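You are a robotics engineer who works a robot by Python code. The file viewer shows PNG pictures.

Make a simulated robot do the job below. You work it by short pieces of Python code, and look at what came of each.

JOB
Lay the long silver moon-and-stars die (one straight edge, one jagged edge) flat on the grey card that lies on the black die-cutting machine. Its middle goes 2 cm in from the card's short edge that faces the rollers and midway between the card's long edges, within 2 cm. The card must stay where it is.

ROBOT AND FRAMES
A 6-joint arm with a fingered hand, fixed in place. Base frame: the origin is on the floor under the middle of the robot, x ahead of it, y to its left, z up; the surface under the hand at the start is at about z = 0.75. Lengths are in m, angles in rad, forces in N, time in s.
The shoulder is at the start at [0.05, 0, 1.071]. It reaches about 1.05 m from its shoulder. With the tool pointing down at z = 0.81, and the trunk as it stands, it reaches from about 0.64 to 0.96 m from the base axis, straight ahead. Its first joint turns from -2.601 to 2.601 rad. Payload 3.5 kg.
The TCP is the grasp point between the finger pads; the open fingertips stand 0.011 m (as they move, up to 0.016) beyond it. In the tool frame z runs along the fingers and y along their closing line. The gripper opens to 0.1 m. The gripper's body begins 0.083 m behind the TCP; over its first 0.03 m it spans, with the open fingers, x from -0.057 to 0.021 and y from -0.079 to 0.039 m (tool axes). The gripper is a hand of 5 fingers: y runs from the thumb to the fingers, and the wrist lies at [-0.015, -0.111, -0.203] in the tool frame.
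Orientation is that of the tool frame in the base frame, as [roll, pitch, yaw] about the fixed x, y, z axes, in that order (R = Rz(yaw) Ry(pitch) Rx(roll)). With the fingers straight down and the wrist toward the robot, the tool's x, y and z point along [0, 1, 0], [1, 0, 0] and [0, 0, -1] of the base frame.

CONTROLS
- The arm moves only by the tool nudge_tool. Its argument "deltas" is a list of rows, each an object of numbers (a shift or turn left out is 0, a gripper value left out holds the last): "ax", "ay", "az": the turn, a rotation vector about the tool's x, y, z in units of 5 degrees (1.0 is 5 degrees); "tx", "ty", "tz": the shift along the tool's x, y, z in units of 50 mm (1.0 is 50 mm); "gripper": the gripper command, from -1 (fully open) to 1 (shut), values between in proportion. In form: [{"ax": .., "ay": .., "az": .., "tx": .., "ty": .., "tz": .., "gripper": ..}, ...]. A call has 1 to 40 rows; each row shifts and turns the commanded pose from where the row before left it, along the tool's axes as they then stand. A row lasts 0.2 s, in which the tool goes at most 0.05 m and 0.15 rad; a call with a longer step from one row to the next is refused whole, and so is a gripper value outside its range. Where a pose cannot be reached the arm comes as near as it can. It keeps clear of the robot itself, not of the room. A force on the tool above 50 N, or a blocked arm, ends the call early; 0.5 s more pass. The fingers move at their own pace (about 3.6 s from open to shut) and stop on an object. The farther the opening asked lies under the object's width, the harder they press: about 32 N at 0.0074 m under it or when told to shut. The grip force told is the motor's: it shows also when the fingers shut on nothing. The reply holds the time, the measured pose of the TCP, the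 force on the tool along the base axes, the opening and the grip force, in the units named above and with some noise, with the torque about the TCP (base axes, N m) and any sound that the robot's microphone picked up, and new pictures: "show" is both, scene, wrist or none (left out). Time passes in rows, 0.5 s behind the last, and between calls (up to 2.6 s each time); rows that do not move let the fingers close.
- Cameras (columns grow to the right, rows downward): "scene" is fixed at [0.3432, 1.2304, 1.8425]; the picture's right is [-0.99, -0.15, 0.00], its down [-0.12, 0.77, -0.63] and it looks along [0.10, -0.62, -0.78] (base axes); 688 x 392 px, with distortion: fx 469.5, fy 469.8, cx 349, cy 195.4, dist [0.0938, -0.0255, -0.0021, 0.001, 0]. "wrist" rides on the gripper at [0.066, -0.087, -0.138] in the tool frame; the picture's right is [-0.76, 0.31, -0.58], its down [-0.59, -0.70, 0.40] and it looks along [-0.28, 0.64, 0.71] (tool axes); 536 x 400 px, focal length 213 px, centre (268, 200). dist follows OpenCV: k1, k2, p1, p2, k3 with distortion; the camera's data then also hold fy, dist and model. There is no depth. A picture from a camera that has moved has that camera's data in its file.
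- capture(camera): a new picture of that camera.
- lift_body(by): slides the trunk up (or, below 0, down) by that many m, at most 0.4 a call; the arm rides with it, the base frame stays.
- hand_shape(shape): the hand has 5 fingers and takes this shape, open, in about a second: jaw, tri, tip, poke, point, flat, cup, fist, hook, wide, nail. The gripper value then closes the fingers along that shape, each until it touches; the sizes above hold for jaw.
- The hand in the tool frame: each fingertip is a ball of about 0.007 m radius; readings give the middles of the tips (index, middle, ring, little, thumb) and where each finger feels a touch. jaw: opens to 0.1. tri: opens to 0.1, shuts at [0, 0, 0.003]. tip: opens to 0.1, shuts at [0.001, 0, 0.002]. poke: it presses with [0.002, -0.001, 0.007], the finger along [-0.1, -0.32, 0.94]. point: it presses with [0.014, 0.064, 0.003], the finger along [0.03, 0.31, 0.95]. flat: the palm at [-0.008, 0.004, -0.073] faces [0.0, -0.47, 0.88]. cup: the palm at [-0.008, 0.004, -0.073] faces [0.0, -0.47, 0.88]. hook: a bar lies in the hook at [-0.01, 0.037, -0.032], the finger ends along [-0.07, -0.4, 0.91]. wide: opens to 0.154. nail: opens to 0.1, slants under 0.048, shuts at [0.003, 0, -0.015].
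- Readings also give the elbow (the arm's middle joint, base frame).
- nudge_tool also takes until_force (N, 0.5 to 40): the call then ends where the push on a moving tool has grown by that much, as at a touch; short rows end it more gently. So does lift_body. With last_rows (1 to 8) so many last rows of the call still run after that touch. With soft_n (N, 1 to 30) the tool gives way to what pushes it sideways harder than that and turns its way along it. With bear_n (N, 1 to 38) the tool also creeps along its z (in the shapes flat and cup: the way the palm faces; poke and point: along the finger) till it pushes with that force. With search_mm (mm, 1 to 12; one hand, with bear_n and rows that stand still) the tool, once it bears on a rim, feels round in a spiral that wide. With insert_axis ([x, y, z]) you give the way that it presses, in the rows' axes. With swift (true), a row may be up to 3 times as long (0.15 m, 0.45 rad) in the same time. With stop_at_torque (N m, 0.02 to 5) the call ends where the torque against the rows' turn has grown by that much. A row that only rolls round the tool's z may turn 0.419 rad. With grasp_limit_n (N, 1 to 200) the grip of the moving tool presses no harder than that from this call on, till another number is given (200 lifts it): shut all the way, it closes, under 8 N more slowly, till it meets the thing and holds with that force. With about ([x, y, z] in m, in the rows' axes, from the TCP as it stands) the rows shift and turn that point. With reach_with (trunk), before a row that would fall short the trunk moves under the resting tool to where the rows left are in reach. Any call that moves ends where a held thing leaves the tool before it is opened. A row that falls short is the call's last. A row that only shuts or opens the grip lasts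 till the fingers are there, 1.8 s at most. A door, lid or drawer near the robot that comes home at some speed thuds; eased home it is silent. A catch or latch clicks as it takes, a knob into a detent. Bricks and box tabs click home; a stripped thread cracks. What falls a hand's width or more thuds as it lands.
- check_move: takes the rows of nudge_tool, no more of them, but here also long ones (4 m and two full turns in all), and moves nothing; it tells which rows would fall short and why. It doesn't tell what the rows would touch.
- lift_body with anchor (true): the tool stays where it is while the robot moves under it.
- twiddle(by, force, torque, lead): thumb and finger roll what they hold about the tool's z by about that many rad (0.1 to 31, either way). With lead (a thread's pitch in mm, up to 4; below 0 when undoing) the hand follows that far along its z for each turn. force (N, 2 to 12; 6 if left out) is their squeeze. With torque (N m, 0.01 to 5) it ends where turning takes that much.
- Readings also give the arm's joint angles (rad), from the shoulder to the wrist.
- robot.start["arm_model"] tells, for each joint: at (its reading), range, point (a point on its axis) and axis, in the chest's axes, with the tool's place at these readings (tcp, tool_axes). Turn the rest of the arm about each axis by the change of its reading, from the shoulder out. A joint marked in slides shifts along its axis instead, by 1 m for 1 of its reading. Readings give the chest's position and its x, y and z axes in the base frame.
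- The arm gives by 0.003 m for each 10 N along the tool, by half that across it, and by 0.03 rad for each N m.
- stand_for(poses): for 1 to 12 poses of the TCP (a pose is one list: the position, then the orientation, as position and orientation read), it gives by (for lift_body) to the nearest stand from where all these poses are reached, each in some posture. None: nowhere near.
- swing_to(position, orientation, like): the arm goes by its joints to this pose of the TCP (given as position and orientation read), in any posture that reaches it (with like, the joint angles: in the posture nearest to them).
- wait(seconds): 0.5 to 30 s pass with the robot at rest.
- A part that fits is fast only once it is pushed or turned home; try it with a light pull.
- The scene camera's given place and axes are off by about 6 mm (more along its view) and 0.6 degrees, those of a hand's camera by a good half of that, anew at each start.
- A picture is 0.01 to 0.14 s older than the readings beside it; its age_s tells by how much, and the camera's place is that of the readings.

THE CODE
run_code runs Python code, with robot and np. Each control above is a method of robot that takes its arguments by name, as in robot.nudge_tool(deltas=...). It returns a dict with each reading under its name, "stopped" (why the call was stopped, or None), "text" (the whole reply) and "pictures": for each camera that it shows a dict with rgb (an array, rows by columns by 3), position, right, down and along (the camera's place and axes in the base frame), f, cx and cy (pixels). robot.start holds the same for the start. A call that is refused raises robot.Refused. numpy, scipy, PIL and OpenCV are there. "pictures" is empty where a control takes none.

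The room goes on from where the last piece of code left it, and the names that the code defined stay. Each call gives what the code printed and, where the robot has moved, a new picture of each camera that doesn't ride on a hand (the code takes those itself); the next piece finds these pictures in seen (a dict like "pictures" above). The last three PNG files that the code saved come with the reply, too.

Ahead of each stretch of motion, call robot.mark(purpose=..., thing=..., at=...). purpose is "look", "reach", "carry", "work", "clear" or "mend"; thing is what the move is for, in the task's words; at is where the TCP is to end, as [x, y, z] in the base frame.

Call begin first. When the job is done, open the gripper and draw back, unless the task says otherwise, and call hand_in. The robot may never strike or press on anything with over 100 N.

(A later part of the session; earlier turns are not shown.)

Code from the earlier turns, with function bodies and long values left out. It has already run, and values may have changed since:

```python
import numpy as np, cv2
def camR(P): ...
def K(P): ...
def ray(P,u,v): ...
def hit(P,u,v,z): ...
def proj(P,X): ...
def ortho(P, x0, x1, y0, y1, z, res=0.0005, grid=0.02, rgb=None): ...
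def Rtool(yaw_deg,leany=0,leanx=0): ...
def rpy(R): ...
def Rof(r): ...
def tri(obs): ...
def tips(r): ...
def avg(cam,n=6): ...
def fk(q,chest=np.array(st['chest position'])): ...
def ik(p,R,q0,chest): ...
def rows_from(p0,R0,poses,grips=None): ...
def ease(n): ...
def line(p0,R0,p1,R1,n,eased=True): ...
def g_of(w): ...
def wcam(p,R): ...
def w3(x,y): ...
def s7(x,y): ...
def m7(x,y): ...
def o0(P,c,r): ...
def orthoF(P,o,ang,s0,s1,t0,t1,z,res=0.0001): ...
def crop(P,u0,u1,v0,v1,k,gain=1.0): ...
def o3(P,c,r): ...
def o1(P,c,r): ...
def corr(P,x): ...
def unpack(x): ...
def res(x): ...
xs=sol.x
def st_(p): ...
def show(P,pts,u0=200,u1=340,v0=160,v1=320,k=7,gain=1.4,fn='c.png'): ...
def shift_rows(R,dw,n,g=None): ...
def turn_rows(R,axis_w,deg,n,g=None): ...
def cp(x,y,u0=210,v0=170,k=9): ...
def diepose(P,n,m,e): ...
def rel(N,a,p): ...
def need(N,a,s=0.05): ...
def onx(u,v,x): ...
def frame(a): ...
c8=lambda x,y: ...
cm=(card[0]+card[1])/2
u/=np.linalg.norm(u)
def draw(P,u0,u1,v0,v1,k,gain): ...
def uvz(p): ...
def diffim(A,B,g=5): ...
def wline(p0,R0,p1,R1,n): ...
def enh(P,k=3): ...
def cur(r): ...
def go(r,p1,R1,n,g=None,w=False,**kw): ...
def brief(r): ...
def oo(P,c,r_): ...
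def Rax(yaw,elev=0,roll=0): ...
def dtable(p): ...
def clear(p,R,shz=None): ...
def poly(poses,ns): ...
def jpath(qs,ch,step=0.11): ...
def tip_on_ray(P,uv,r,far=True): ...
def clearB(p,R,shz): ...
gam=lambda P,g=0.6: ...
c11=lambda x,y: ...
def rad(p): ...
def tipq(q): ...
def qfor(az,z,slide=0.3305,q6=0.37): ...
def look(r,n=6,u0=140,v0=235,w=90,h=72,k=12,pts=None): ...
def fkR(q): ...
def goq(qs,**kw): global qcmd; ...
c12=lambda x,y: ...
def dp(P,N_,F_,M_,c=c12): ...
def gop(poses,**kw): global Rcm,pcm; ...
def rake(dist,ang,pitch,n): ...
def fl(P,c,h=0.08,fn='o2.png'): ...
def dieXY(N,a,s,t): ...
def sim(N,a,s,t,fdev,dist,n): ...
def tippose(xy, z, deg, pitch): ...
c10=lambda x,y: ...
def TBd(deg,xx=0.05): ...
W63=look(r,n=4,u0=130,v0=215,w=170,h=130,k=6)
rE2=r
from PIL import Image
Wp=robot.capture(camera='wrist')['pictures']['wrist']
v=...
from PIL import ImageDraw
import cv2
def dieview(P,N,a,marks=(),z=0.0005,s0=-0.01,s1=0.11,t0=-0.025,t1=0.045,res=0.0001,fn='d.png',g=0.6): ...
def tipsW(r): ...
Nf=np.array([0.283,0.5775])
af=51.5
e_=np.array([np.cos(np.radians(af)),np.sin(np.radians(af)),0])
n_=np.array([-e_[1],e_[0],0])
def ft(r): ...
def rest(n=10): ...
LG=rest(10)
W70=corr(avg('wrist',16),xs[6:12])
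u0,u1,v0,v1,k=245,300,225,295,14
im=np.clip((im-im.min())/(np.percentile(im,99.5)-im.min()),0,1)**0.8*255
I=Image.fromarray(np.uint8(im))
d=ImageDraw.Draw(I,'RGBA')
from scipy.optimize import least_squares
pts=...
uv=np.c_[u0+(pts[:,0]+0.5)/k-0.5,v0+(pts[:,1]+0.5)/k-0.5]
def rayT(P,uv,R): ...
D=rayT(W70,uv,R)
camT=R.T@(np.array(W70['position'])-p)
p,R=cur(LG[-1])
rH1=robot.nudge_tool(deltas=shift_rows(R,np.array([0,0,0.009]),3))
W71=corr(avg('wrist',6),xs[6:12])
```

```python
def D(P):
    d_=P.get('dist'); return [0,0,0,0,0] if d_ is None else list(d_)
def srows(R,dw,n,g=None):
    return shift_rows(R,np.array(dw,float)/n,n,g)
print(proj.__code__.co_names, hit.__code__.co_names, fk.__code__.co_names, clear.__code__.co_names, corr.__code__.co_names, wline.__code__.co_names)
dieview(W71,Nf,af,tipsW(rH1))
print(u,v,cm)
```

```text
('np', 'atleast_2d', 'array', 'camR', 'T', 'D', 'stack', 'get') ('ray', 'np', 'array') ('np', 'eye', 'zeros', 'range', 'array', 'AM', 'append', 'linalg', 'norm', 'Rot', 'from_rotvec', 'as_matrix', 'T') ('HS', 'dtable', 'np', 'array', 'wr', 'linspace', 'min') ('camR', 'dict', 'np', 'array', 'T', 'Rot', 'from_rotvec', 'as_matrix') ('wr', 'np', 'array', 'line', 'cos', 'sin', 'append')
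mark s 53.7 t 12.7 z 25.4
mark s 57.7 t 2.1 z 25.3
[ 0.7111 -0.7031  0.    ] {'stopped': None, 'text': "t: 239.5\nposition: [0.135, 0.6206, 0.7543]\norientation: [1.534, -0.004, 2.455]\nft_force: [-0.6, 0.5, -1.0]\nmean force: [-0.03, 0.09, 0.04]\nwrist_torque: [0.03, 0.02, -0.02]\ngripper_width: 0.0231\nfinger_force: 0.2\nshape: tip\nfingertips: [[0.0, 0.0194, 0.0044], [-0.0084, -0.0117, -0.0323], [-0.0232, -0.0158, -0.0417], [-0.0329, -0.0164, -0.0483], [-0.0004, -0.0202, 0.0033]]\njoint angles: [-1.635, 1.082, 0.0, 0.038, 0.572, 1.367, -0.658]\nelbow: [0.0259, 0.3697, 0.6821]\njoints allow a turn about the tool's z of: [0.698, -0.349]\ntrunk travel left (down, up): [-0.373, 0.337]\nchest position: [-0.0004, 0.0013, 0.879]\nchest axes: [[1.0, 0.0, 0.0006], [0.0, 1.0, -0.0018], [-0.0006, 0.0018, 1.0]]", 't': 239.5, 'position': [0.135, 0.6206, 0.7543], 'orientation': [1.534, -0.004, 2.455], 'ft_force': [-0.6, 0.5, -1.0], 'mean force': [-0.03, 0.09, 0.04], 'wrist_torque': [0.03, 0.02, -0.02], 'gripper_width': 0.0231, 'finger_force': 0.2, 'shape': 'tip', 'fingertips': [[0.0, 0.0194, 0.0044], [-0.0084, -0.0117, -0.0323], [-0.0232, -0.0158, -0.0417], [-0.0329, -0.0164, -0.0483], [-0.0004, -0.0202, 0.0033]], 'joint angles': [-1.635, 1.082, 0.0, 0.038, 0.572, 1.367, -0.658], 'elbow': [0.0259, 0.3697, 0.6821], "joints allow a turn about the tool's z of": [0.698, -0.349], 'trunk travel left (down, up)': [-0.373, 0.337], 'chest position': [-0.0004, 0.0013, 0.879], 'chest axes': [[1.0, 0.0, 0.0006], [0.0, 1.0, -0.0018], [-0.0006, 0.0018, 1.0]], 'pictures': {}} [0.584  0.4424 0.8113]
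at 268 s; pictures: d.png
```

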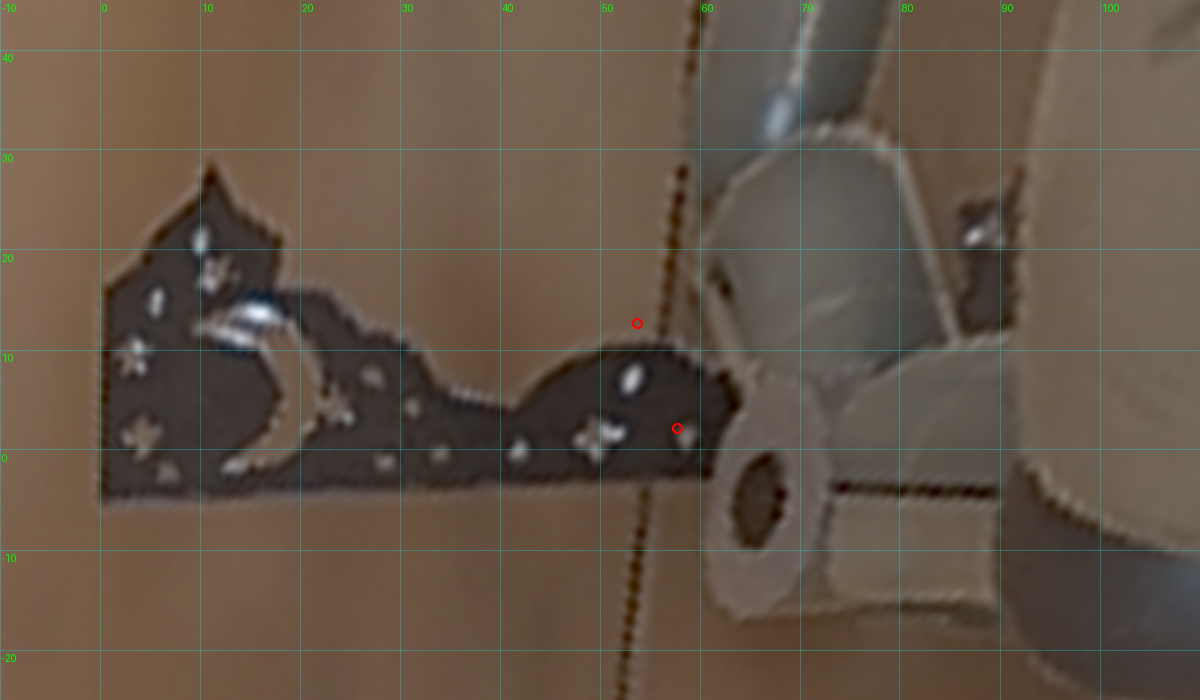

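```python
v=np.array([np.cos(np.radians(45.3)),np.sin(np.radians(45.3)),0])
Rg=Rtool(139,0,-2.8)
tgt=np.r_[Nf,0]+0.0545*e_+0.0042*n_+[0,0,0.0115]
pt=tgt-Rg@np.array([0.0033,0,-0.016])
robot.mark(purpose='mend',thing='moon-and-stars die',at=[float(x) for x in pt-[0,0,0.0035]])
rH2=go(rH1,pt,Rg,6,g=g_of(0.0075)); brief(rH2); print(rH2['fingertips'])
W72=corr(avg('wrist',6),xs[6:12]); dieview(W72,Nf,af,tipsW(rH2))
```

```text
{'t': 269.2, 'position': [0.3147, 0.6254, -0.0032], 'ft_force': [0.1, 0.1, 0.8], 'gripper_width': 0.0073, 'finger_force': 0.1, 'joint angles': [-0.99, 1.136, 0.0, 0.257, 0.763, -1.159, -1.766]}
[[0.0037, 0.0113, -0.0152], [-0.0088, -0.0122, -0.032], [-0.022, -0.0168, -0.0412], [-0.0329, -0.0158, -0.0489], [0.0023, -0.0119, -0.0154]]
mark s 53.9 t 15.7 z 12.5
mark s 54.4 t -7.5 z 11.6
at 269 s; pictures: scene, d.png
```

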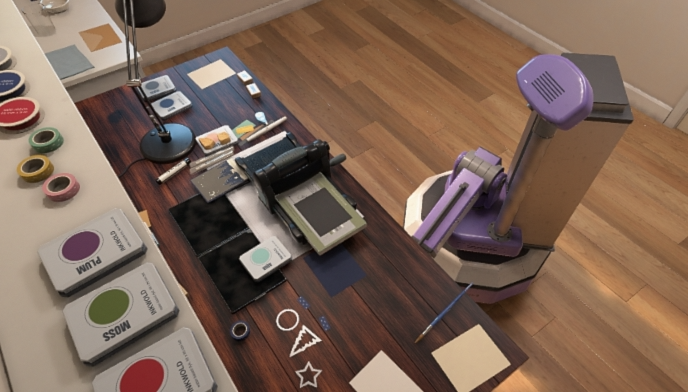

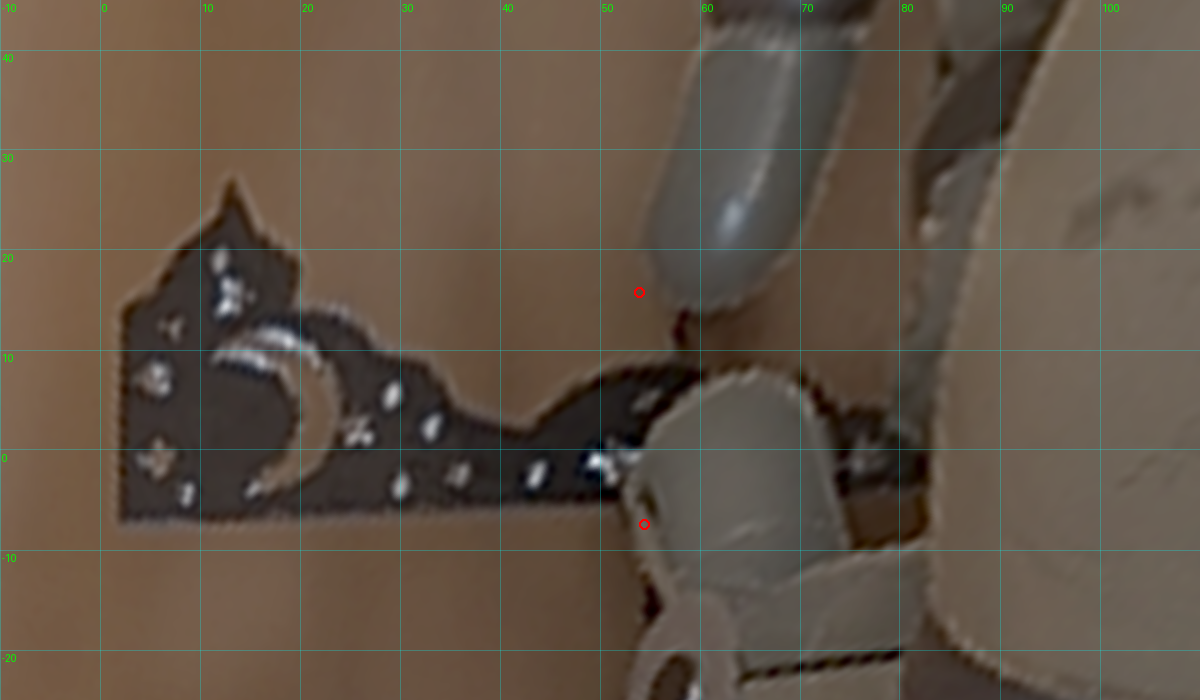

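```python
p,R=cur(rH2)
rows=srows(R,0.0016*e_-0.0023*n_+[0,0,-0.0012],2)+srows(R,[0,0,-0.006],10)
rH3=robot.nudge_tool(deltas=rows,until_force=3); brief(rH3)
LH=rest(4)
W73=corr(avg('wrist',6),xs[6:12]); dieview(W73,Nf,af,tipsW(LH[-1]))
```

```text
{'t': 271.0, 'position': [0.3181, 0.6248, -0.0068], 'ft_force': [0.1, 0.0, 0.8], 'gripper_width': 0.0074, 'finger_force': 0.0, 'touch': [None, None, None, None, [0.0021, -0.0113, -0.0063]], 'joint angles': [-0.986, 1.134, 0.0, 0.258, 0.763, -1.161, -1.77], 'stopped': "stopped in row 6: the force on the tool changed by as much as was asked; the commanded pose now lies on the row's line, as far along as the tool got"}
F tool [-0.0816  0.1844 -0.2392] T tool [ 0.0008 -0.0098 -0.018 ] sd T [0.0148 0.0259 0.0043]
tips tool mm [[  3.7    11.3   -15.2  ]
 [  1.95  -11.825 -15.775]]
tips world [[0.3077 0.629  0.0088]
 [0.3263 0.6152 0.0083]] w 0.007625 ff 0.1
touch 4 2 rel [0.55  0.325 8.925] sd [0.3  0.7  0.15]
mark s 55.7 t 12.7 z 8.7
mark s 56.5 t -10.2 z 8.9
at 273 s; pictures: scene, d.png
```

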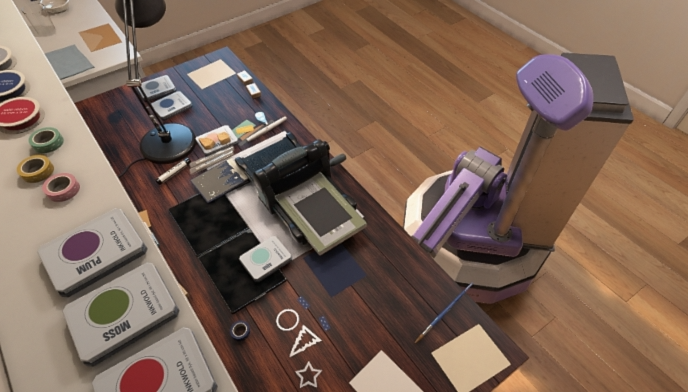

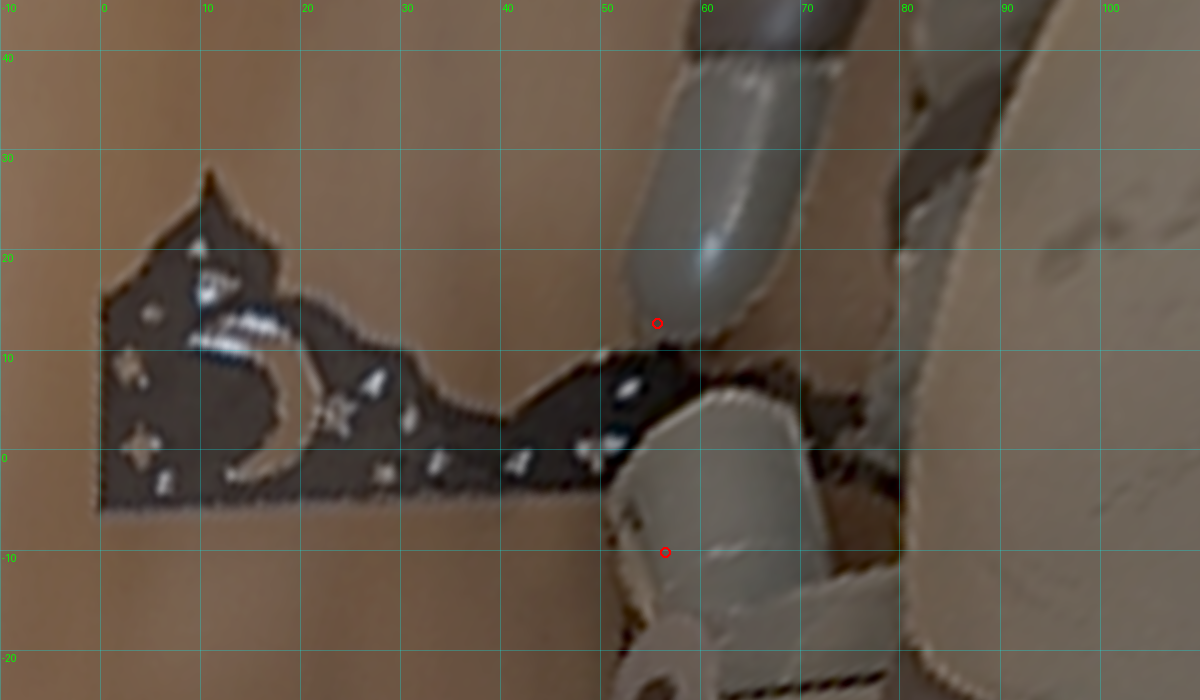

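```python
rH4=robot.nudge_tool(deltas=[{'tx':0}]*5,bear_n=8); brief(rH4)
LH=rest(6)
W74=corr(avg('wrist',6),xs[6:12]); dieview(W74,Nf,af,tipsW(LH[-1]))
print(LH[-1]['orientation'])
```

```text
{'t': 274.6, 'position': [0.3167, 0.6242, -0.0071], 'ft_force': [2.0, -0.8, 8.2], 'gripper_width': 0.0072, 'finger_force': 0.0, 'touch': [[0.0079, 0.0092, -0.0072], None, None, None, [0.0003, -0.013, -0.0074]], 'joint angles': [-0.986, 1.133, 0.0, 0.258, 0.763, -1.157, -1.772]}
F tool [-0.1277 -1.3717 -9.0822] T tool [ 0.0727 -0.0068 -0.0186] sd T [0.0146 0.0346 0.0211]
tips tool mm [[  3.8667  11.4667 -14.6167]
 [  2.3667 -11.8667 -15.4   ]]
tips world [[0.3071 0.629  0.0082]
 [0.3258 0.6149 0.008 ]] w 0.007633333333333332 ff 0.08333333333333333
touch 0 6 rel [ 3.1    -1.2667  8.4833] sd [0.1886 0.7024 0.5821]
touch 4 6 rel [-2.3167 -1.      7.7167] sd [0.3819 0.1886 0.6336]
mark s 56.8 t 12.9 z 8.2
mark s 56.6 t -10.6 z 7.9
[3.095, -0.001, -2.283]
at 278 s; pictures: scene, d.png
```

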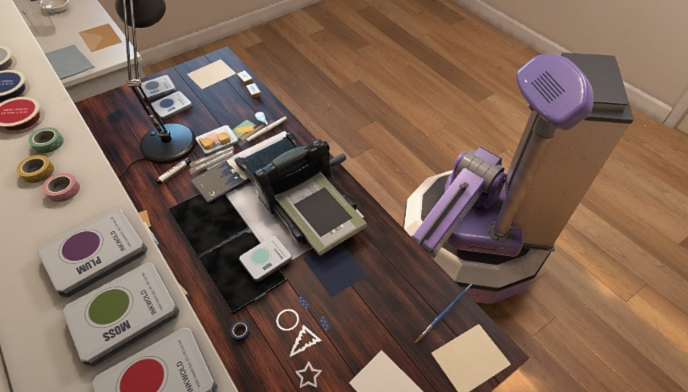

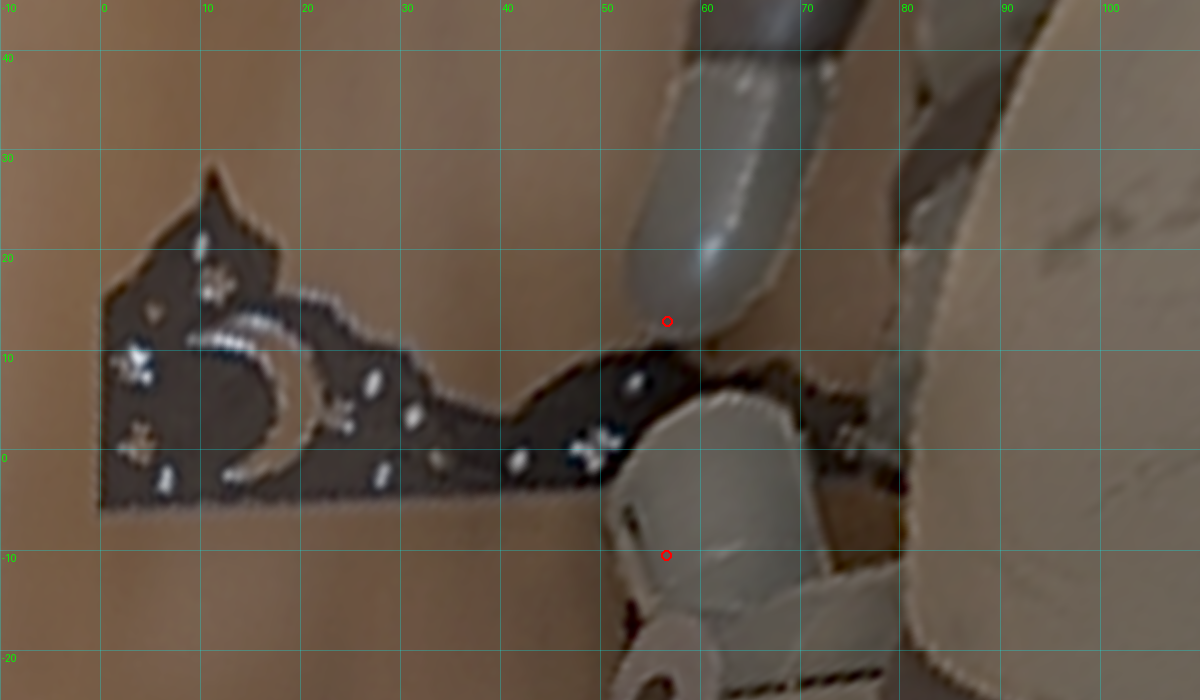

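```python
rH5=robot.nudge_tool(deltas=[{'gripper':g_of(0.004)}]+[{'tx':0}]*4,bear_n=10); brief(rH5)
LH=rest(6)
W75=corr(avg('wrist',6),xs[6:12]); dieview(W75,Nf,af,tipsW(LH[-1]))
print(LH[-1]['orientation'])
```

```text
{'t': 279.0, 'position': [0.3194, 0.625, -0.0078], 'ft_force': [2.4, -1.5, 8.8], 'gripper_width': 0.0063, 'finger_force': 4.8, 'touch': [[0.0038, 0.0084, -0.0081], None, None, None, [-0.0001, -0.0087, -0.0083]], 'joint angles': [-0.986, 1.133, 0.0, 0.258, 0.763, -1.157, -1.77]}
F tool [-0.3837 -2.5834 -9.7296] T tool [0.0131 0.0138 0.029 ] sd T [0.0115 0.02   0.0195]
tips tool mm [[  4.   10.  -15.1]
 [  2.9 -11.  -16.3]]
tips world [[0.3098 0.6281 0.0078]
 [0.3264 0.6151 0.008 ]] w 0.0063 ff 5.333333333333333
touch 0 6 rel [-1.2667 -2.0167  7.1833] sd [0.3944 0.2409 0.3484]
touch 4 6 rel [-2.85    2.15    8.2333] sd [0.3304 0.3354 0.2625]
mark s 56.2 t 10.5 z 7.8
mark s 56.5 t -10.5 z 8.0
[3.095, -0.001, -2.285]
at 282 s; pictures: scene, d.png
```

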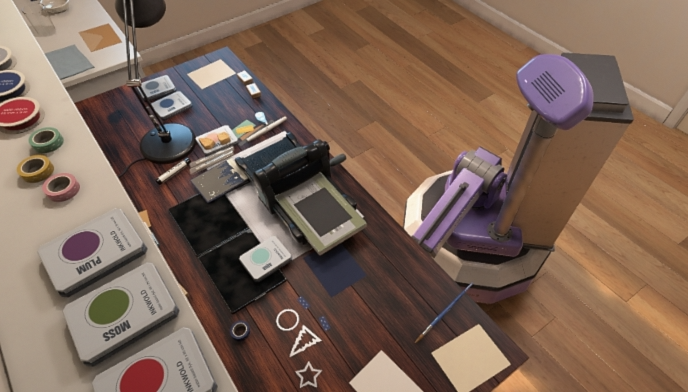

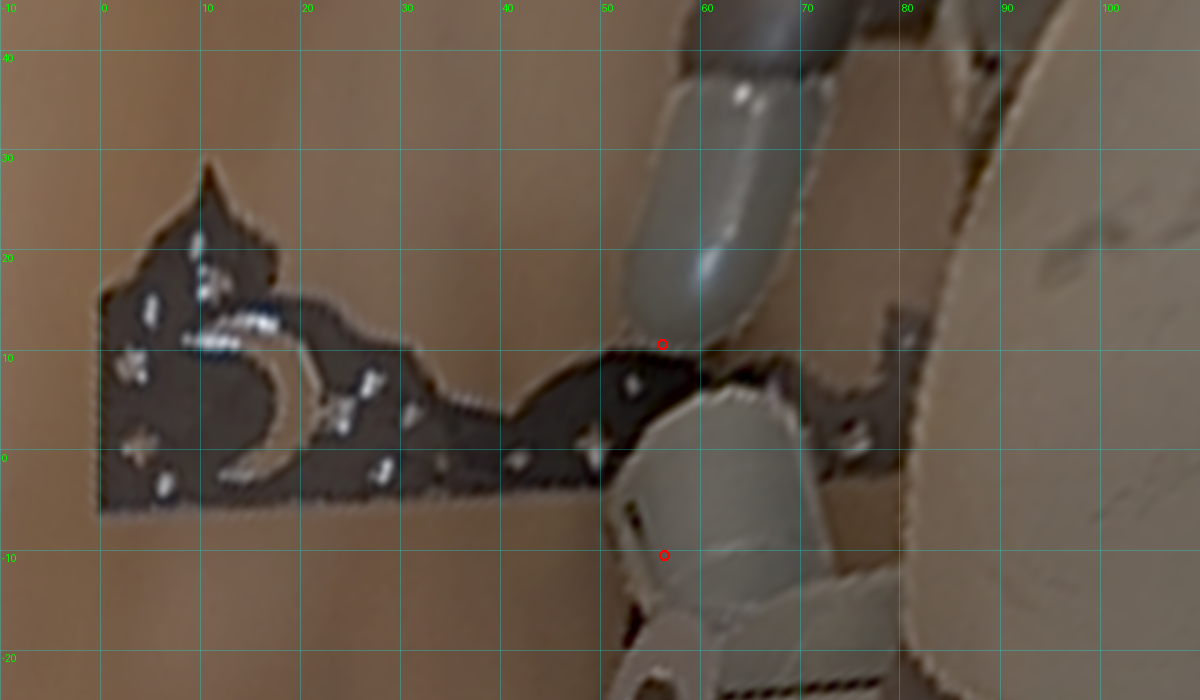

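```python
W76=corr(avg('wrist',24),xs[6:12])
def zoom(P,u0,u1,v0,v1,k,fn='c.png',g=0.8):
    im=np.float32(P['rgb'])[v0:v1,u0:u1]
    im=cv2.resize(im,None,fx=k,fy=k,interpolation=cv2.INTER_CUBIC)
    im=np.clip((im-im.min())/(np.percentile(im,99.5)-im.min()),0,1)**g*255
    I=Image.fromarray(np.uint8(im)); d=ImageDraw.Draw(I,'RGBA')
    for x in range(0,I.width,100): d.line([(x,0),(x,I.height)],fill=(0,255,255,40)); d.text((x+2,2),str(x),fill=(0,255,0))
    for y in range(0,I.height,100): d.line([(0,y),(I.width,y)],fill=(0,255,255,40)); d.text((2,y+2),str(y),fill=(0,255,0))
    I.save(fn)
zoom(W76,240,320,185,300,10)
zoom(corr(Wp,xs[6:12]),240,320,185,300,10,fn='c2.png')
```

```text
at 282 s; pictures: c.png, c2.png
```

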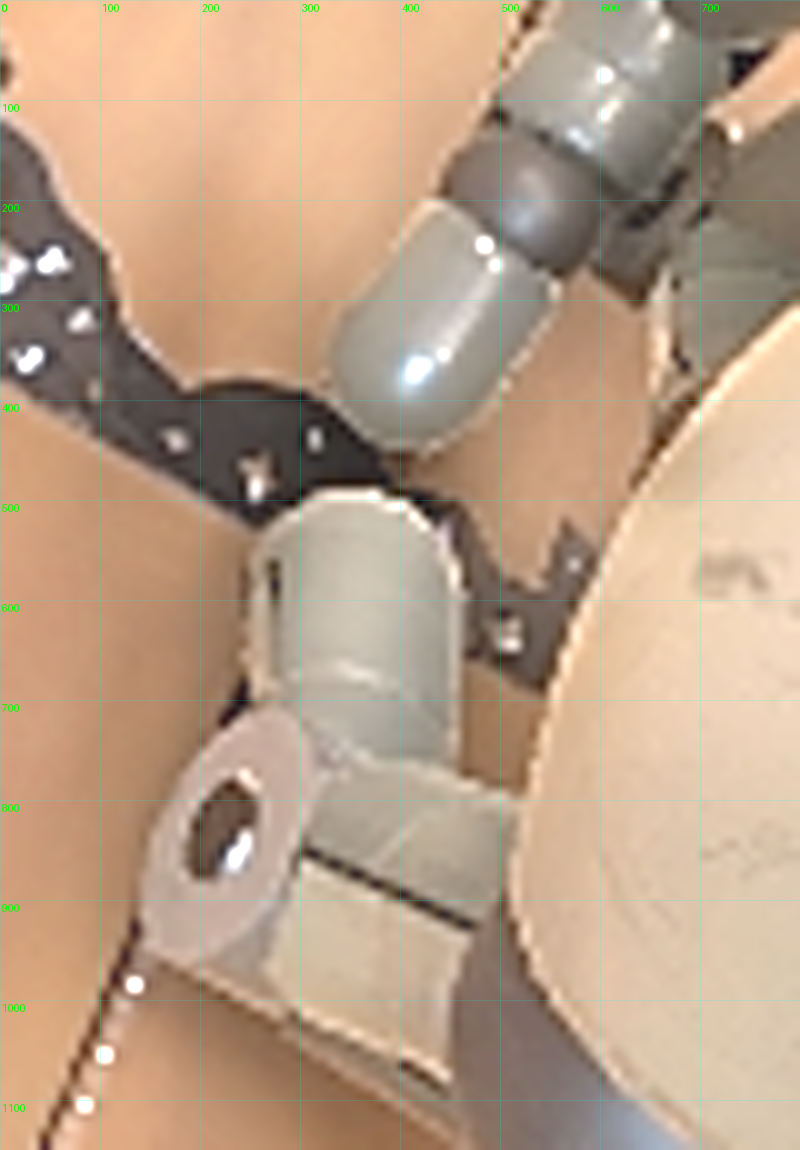

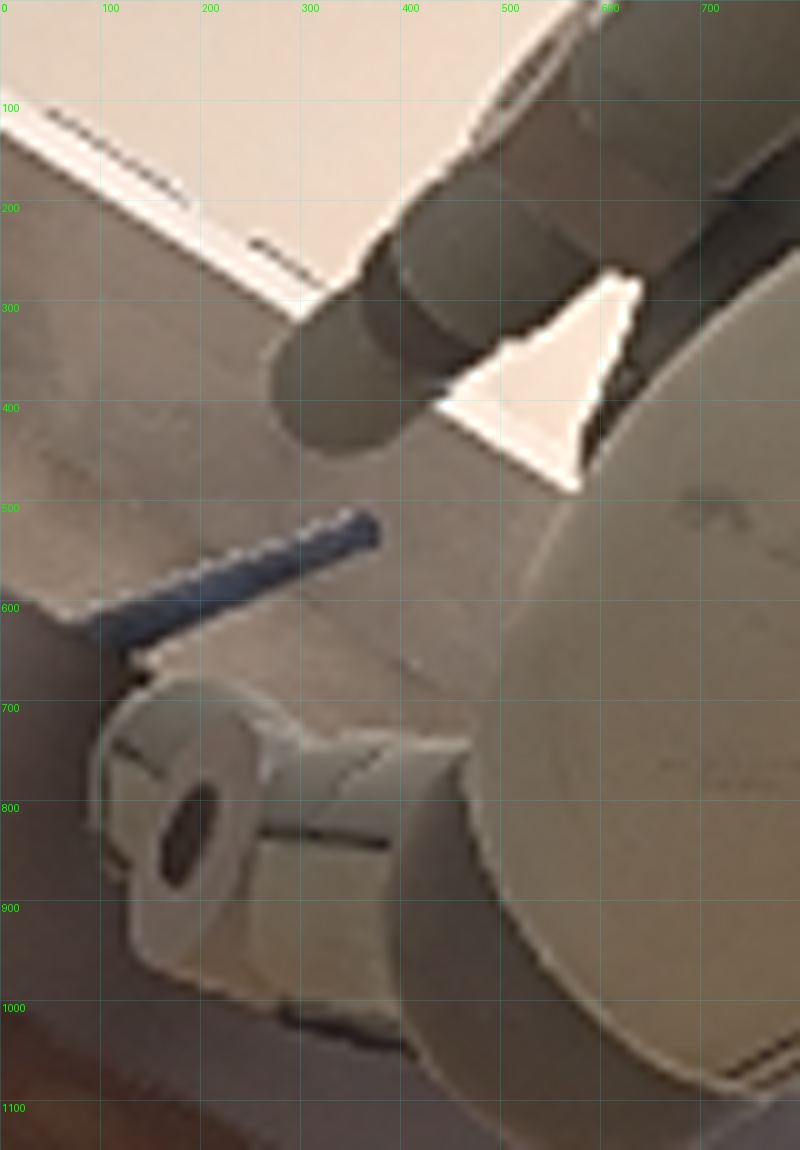

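```python
def zr(P,R,x,y): return rayT(P,[240+(x+.5)/10-.5,185+(y+.5)/10-.5],R)[0]
p,R=cur(LH[-1]); p2,R2=cur(rE2); Wpc=corr(Wp,xs[6:12])
ti=np.array([0.004,0.010,-0.0151]); tt_=np.array([0.0029,-0.011,-0.0163])
def near(ray_,X): return camT+ray_*((X-camT)@ray_)
ci=near(zr(W76,R,405,372),ti); ct=near(zr(W76,R,355,592),tt_); print('image centres',ci*1000,ct*1000)
ci2=near(zr(Wpc,R2,345,382),np.array([0,0.0194,0.0044])); print(ci2*1000)
for L in (0.016,0.018,0.020,0.022,0.024):
    for c_,rr_ in ((ci,zr(W76,R,520,205)),(ci2,zr(Wpc,R2,440,290))):
        b=(c_-camT)@rr_; h=np.linalg.norm(camT+b*rr_-c_)
        if L>h:
            J=camT+(b-np.sqrt(L*L-h*h))*rr_; print(L,(c_-J)/L,end=' ')
    print()
m=np.cross(zr(W76,R,355,592),zr(W76,R,360,750)); m/=np.linalg.norm(m)
d_=np.cross(m,[0.992,-0.111,-0.056]); print('thumb',d_/np.linalg.norm(d_))
m=np.cross(zr(W76,R,405,372),zr(W76,R,520,205)); m/=np.linalg.norm(m)
d_=np.cross(m,[0.979,-0.2,0.035]); print('index',d_/np.linalg.norm(d_),m)
print('radii',np.arccos(zr(W76,R,345,320)@zr(W76,R,475,415))/2*np.linalg.norm(ci-camT),np.arccos(zr(W76,R,247,600)@zr(W76,R,465,600))/2*np.linalg.norm(ct-camT))
```

```text
image centres [  2.5447   9.8819 -15.7782] [  1.3308 -10.4839 -17.4944]
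[-1.2326 20.141   3.2316]
0.016 [-0.1127 -0.6484  0.7529] 0.016 [-0.1528 -0.0982  0.9834] 
0.018 [-0.2384 -0.3383  0.9103] 0.018 [-0.1924  0.0068  0.9813] 
0.02 [-0.2842 -0.1845  0.9408] 0.02 [-0.22    0.084   0.9719] 
0.022 [-0.3111 -0.0769  0.9473] 0.022 [-0.2404  0.1435  0.96  ] 
0.024 [-0.3288  0.0046  0.9444] 0.024 [-0.256   0.1908  0.9476] 
thumb [0.1234 0.934  0.3353]
index [-0.1466 -0.577   0.8035] [-0.9233 -0.2116 -0.3204]
radii 0.006276683080967967 0.007824148716737105
at 282 s; pictures: none, as the robot has not moved
```

```python
p,R=cur(LH[-1])
rH6=robot.nudge_tool(deltas=srows(R,[0,0,0.007],7)); print(rH6['text']); ft(rH6)
W77=corr(avg('wrist',6),xs[6:12]); dieview(W77,Nf,af,tipsW(rH6))
```

```text
t: 283.8
position: [0.3178, 0.6249, -0.0043]
orientation: [3.095, -0.003, -2.283]
ft_force: [0.0, 0.5, 0.3]
wrist_torque: [-0.01, 0.01, -0.01]
gripper_width: 0.0053
finger_force: 4.6
shape: nail
fingertips: [[0.004, 0.01, -0.0151], [-0.0084, -0.0155, -0.046], [-0.0231, -0.019, -0.0526], [-0.032, -0.0175, -0.0605], [0.0034, -0.0111, -0.0149]]
touch: [[0.0014, 0.0083, -0.008], -, -, -, [0.0013, -0.0048, -0.0065]]
joint angles: [-0.986, 1.136, 0.0, 0.257, 0.763, -1.162, -1.768]
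elbow: [0.3694, 0.4821, 0.2395]
joints allow a turn about the tool's z of: [0.873, -0.873]
trunk travel left (down, up): [0.0, 0.71]
chest position: [-0.001, 0.001, 0.5032]
chest axes: [[1.0, 0.0, -0.0002], [0.0, 1.0, -0.002], [0.0002, 0.002, 1.0]]
F tool [-0.3776  0.3404 -0.2856] T tool [-0.0011  0.0136  0.0106]
touch 0 rel [-2.6 -1.7  7.1] world [0.3109 0.629  0.0041]
touch 4 rel [-2.1  6.3  8.4] world [0.3208 0.6206 0.002 ]
mark s 55.2 t 11.7 z 11.3
mark s 54.9 t -9.4 z 10.1
at 284 s; pictures: scene, d.png
```

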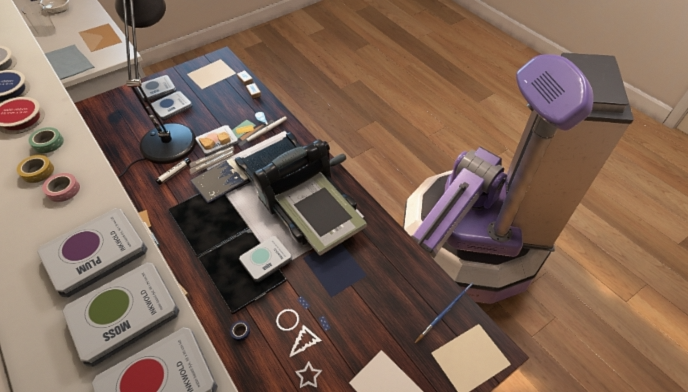

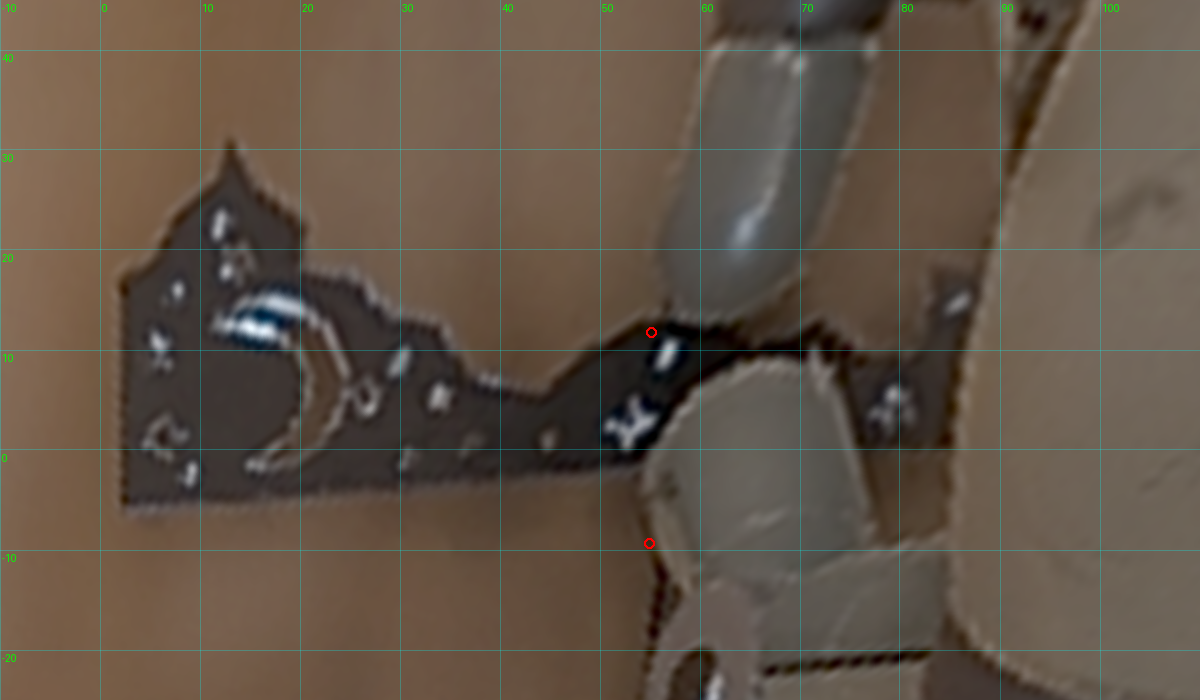

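```python
p,R=cur(rH6)
robot.mark(purpose='carry',thing='moon-and-stars die',at=[float(x) for x in p+[0,0,0.015]])
rH7=robot.nudge_tool(deltas=srows(R,[0,0,0.015],5)); brief(rH7)
W78=corr(avg('wrist',8),xs[6:12])
La=rest(8)
W79=corr(avg('wrist',8),xs[6:12])
robot.wait(seconds=10)
Lb=rest(8)
W80=corr(avg('wrist',8),xs[6:12])
def strip(Ps,u0=185,u1=315,v0=170,v1=290,k=4,fn='c.png'):
    ims=[cv2.resize(np.uint8(gam(P))[v0:v1,u0:u1],None,fx=k,fy=k,interpolation=cv2.INTER_CUBIC) for P in Ps]
    Image.fromarray(np.hstack(ims)).save(fn)
strip([W78,W79,W80])
```

```text
{'t': 285.0, 'position': [0.318, 0.6247, 0.0103], 'ft_force': [0.2, -0.3, 0.1], 'gripper_width': 0.0051, 'finger_force': 4.7, 'touch': [[0.0011, 0.0076, -0.0081], None, None, None, [-0.0006, -0.0052, -0.0073]], 'joint angles': [-0.986, 1.155, 0.0, 0.25, 0.756, -1.175, -1.754]}
F tool [ 0.08    0.0609 -0.0571] T tool [-0.0021  0.0053 -0.0035] sd T [0.0148 0.0132 0.0193]
tips tool mm [[  4.6     10.275  -14.8625]
 [  2.7375 -10.0125 -15.475 ]]
tips world [[0.3077 0.6274 0.0253]
 [0.3242 0.6155 0.025 ]] w 0.0049 ff 3.1750000000000003
touch 0 5 rel [-4.06   -1.875   7.6025] sd [0.7736 0.469  0.6344]
touch 4 5 rel [-3.1175  5.0325  7.815 ] sd [0.397  0.24   0.7392]
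F tool [-0.0583  0.0187  0.1746] T tool [ 0.      0.0003 -0.0075] sd T [0.0173 0.0141 0.0198]
tips tool mm [[  4.6  10.2 -14.8]
 [  2.5 -10.3 -14.5]]
tips world [[0.3077 0.6274 0.0253]
 [0.3246 0.6156 0.024 ]] w 0.0046 ff 0.0625
at 303 s; pictures: scene, c.png
```

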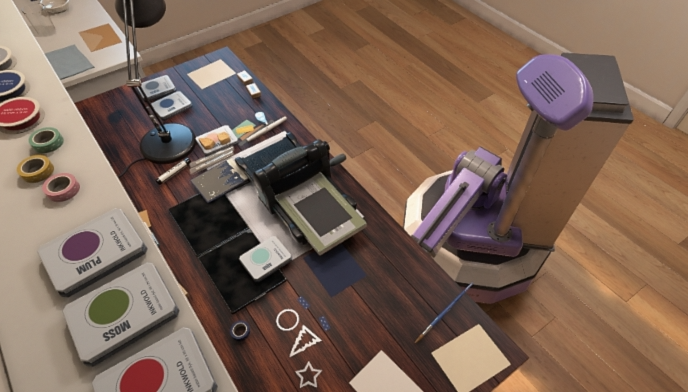

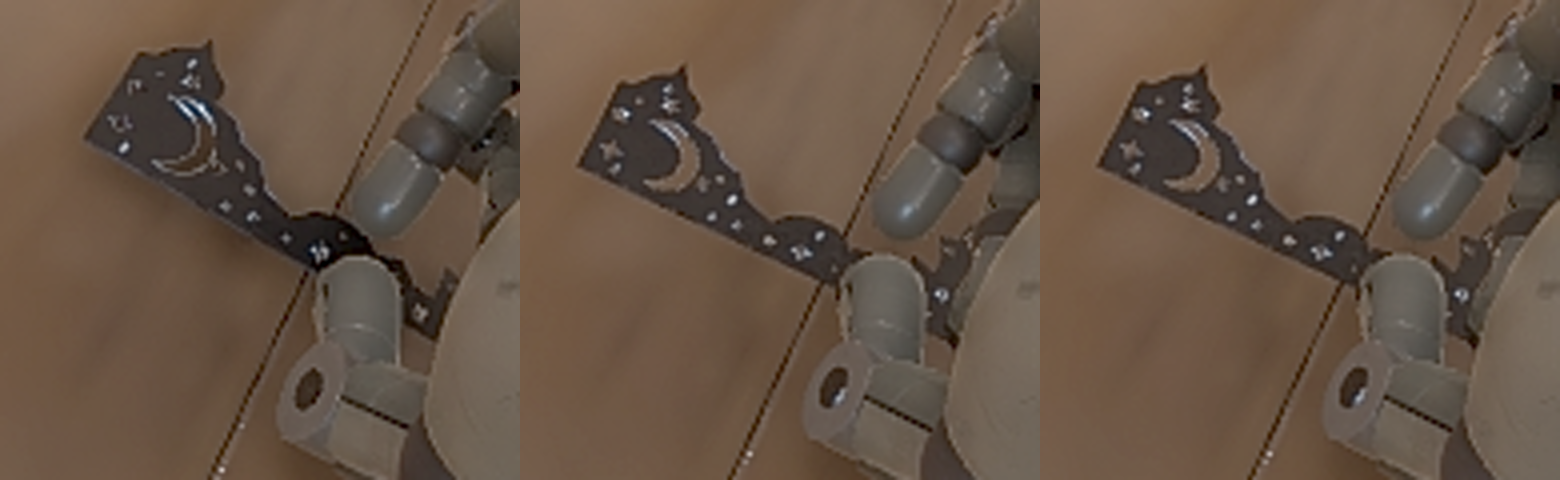

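```python
for r in [rH6,rH7]+La: print(r['t'],r['fingertips'][0],r['fingertips'][4],[x for x in r.get('touch',[]) if x],r['finger_force'],r['gripper_width'],r['stopped'])
dieview(W80,Nf,af,tipsW(Lb[-1]))
strip([W76,W77,W78],k=5)
```

```text
283.8 [0.004, 0.01, -0.0151] [0.0034, -0.0111, -0.0149] [[0.0014, 0.0083, -0.008], [0.0013, -0.0048, -0.0065]] 4.6 0.0053 None
285.0 [0.004, 0.01, -0.0151] [0.0034, -0.0111, -0.0149] [[0.0011, 0.0076, -0.0081], [-0.0006, -0.0052, -0.0073]] 4.7 0.0051 None
285.5 [0.004, 0.01, -0.0151] [0.0034, -0.0111, -0.0149] [[0.0017, 0.008, -0.0079], [-0.0002, -0.005, -0.0066]] 5.5 0.0051 None
286.0 [0.004, 0.01, -0.0151] [0.0034, -0.0111, -0.0149] [[0.0011, 0.0077, -0.008], [-0.0008, -0.0048, -0.0071]] 4.8 0.0051 None
286.5 [0.0048, 0.0116, -0.014] [0.0021, -0.0102, -0.0162] [[0.0001, 0.0086, -0.0072], [0.0003, -0.0047, -0.0081]] 5.2 0.0056 None
287.1 [0.0048, 0.0116, -0.014] [0.0021, -0.0102, -0.0162] [[0.0003, 0.0089, -0.0069], [-0.0007, -0.0054, -0.0087]] 4.7 0.0056 None
287.6 [0.0048, 0.0116, -0.014] [0.0021, -0.0102, -0.0162] [[-0.0005, 0.0088, -0.0063], [-0.0005, -0.005, -0.0078]] 5.0 0.0056 None
288.1 [0.0052, 0.007, -0.0171] [0.0038, -0.0067, -0.0164] [] 0.1 0.0031 None
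288.7 [0.0046, 0.0102, -0.0148] [0.0025, -0.0103, -0.0145] [] 0.1 0.0045 None
289.2 [0.0046, 0.0102, -0.0148] [0.0025, -0.0103, -0.0145] [] 0.0 0.0046 None
mark s 54.4 t 11.7 z 25.3
mark s 55.7 t -8.8 z 24.0
at 303 s; pictures: d.png, c.png
```

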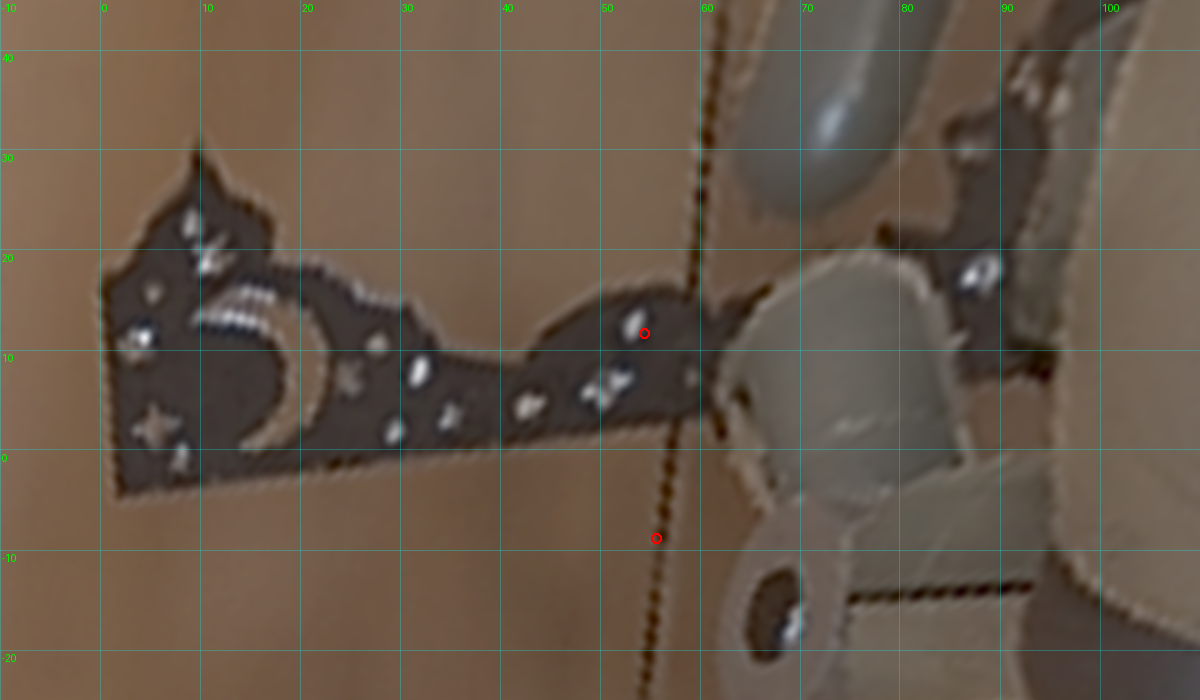

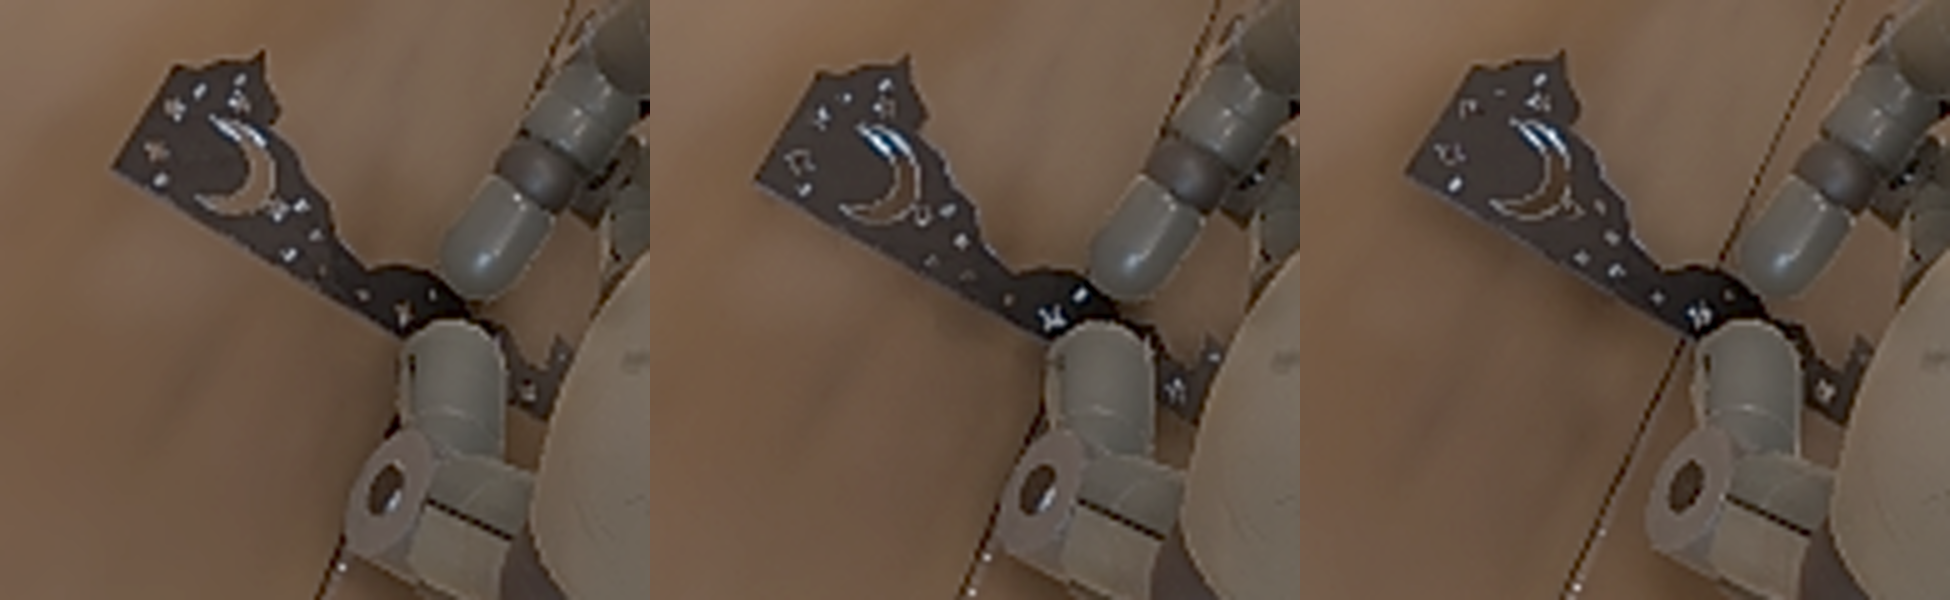

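```python
def wc(r,n=6):
    P=corr(avg('wrist',n),xs[6:12]); P['position']=np.array(P['position'])+cur(r)[1]@np.array([0.0014,-0.0004,0.001]); return P
def setframe(N,a):
    global Nf,af,e_,n_
    Nf=np.array(N[:2]); af=a; e_=np.array([np.cos(np.radians(a)),np.sin(np.radians(a)),0]); n_=np.array([-e_[1],e_[0],0])
NC=np.array([[-0.0038,-0.0022,0.0075],[-0.0033,0.0057,0.008]])
def nailsW(r):
    p,R=cur(r); return p+(np.array(r['fingertips'])[[0,4]]+NC)@R.T
setframe(np.r_[Nf,0]+(0.0018-0.0018)*e_+(-0.0047-0.001)*n_,59.2)
W81=wc(Lb[-1]); dieview(W81,Nf,af,nailsW(Lb[-1]))
```

```text
mark s 59.7 t 7.5 z 17.7
mark s 59.0 t -5.2 z 16.3
at 303 s; pictures: d.png
```

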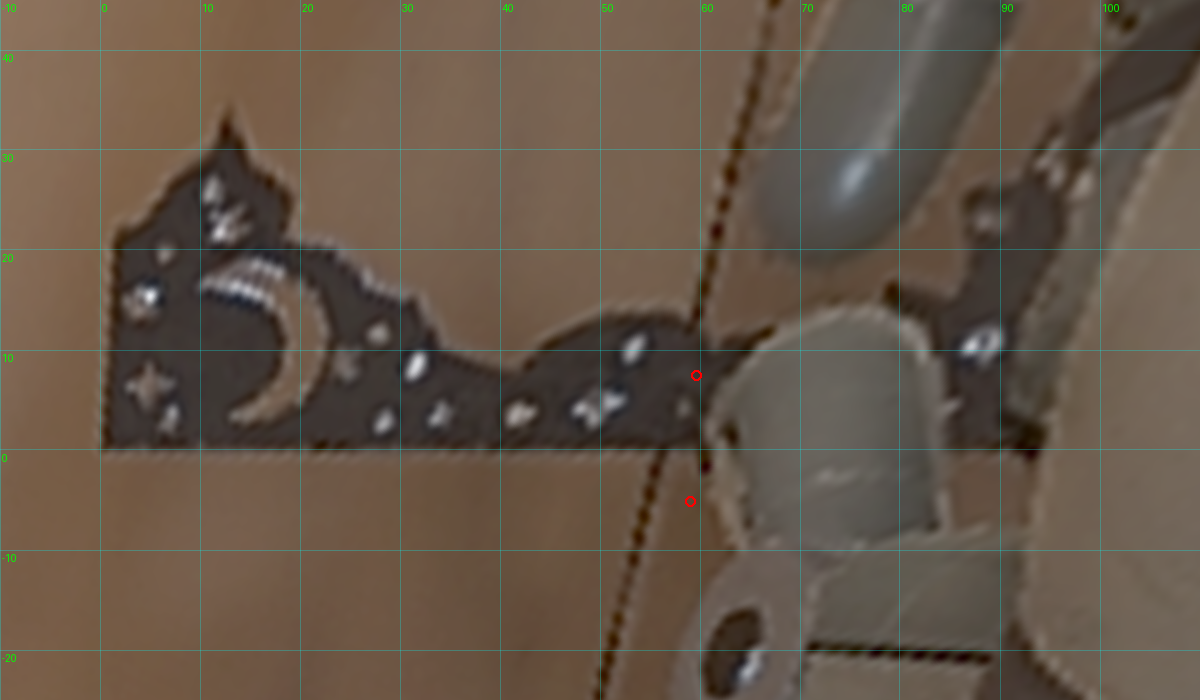

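```python
def fixP(P,r):
    P=dict(P); P['position']=np.array(P['position'])+cur(r)[1]@np.array([0.0014,-0.0004,0.001]); return P
def touchW(r):
    p,R=cur(r); return np.array([p+R@np.array(r['touch'][i]) for i in (0,4)])
N0=np.array([0.283,0.5775])
dieview(fixP(W77,rH6),N0,51.5,touchW(rH6),z=0.003,fn='d.png')
dieview(fixP(W78,rH7),N0,51.5,touchW(rH7),z=0.018,fn='d2.png')
dieview(W63,np.array([0.284,0.576]),52.3,[],fn='d3.png')
```

```text
mark s 57.7 t 10.2 z 4.1
mark s 57.3 t -2.8 z 2.0
mark s 57.9 t 9.2 z 18.7
mark s 59.1 t -3.6 z 17.3
at 303 s; pictures: d.png, d2.png, d3.png
```

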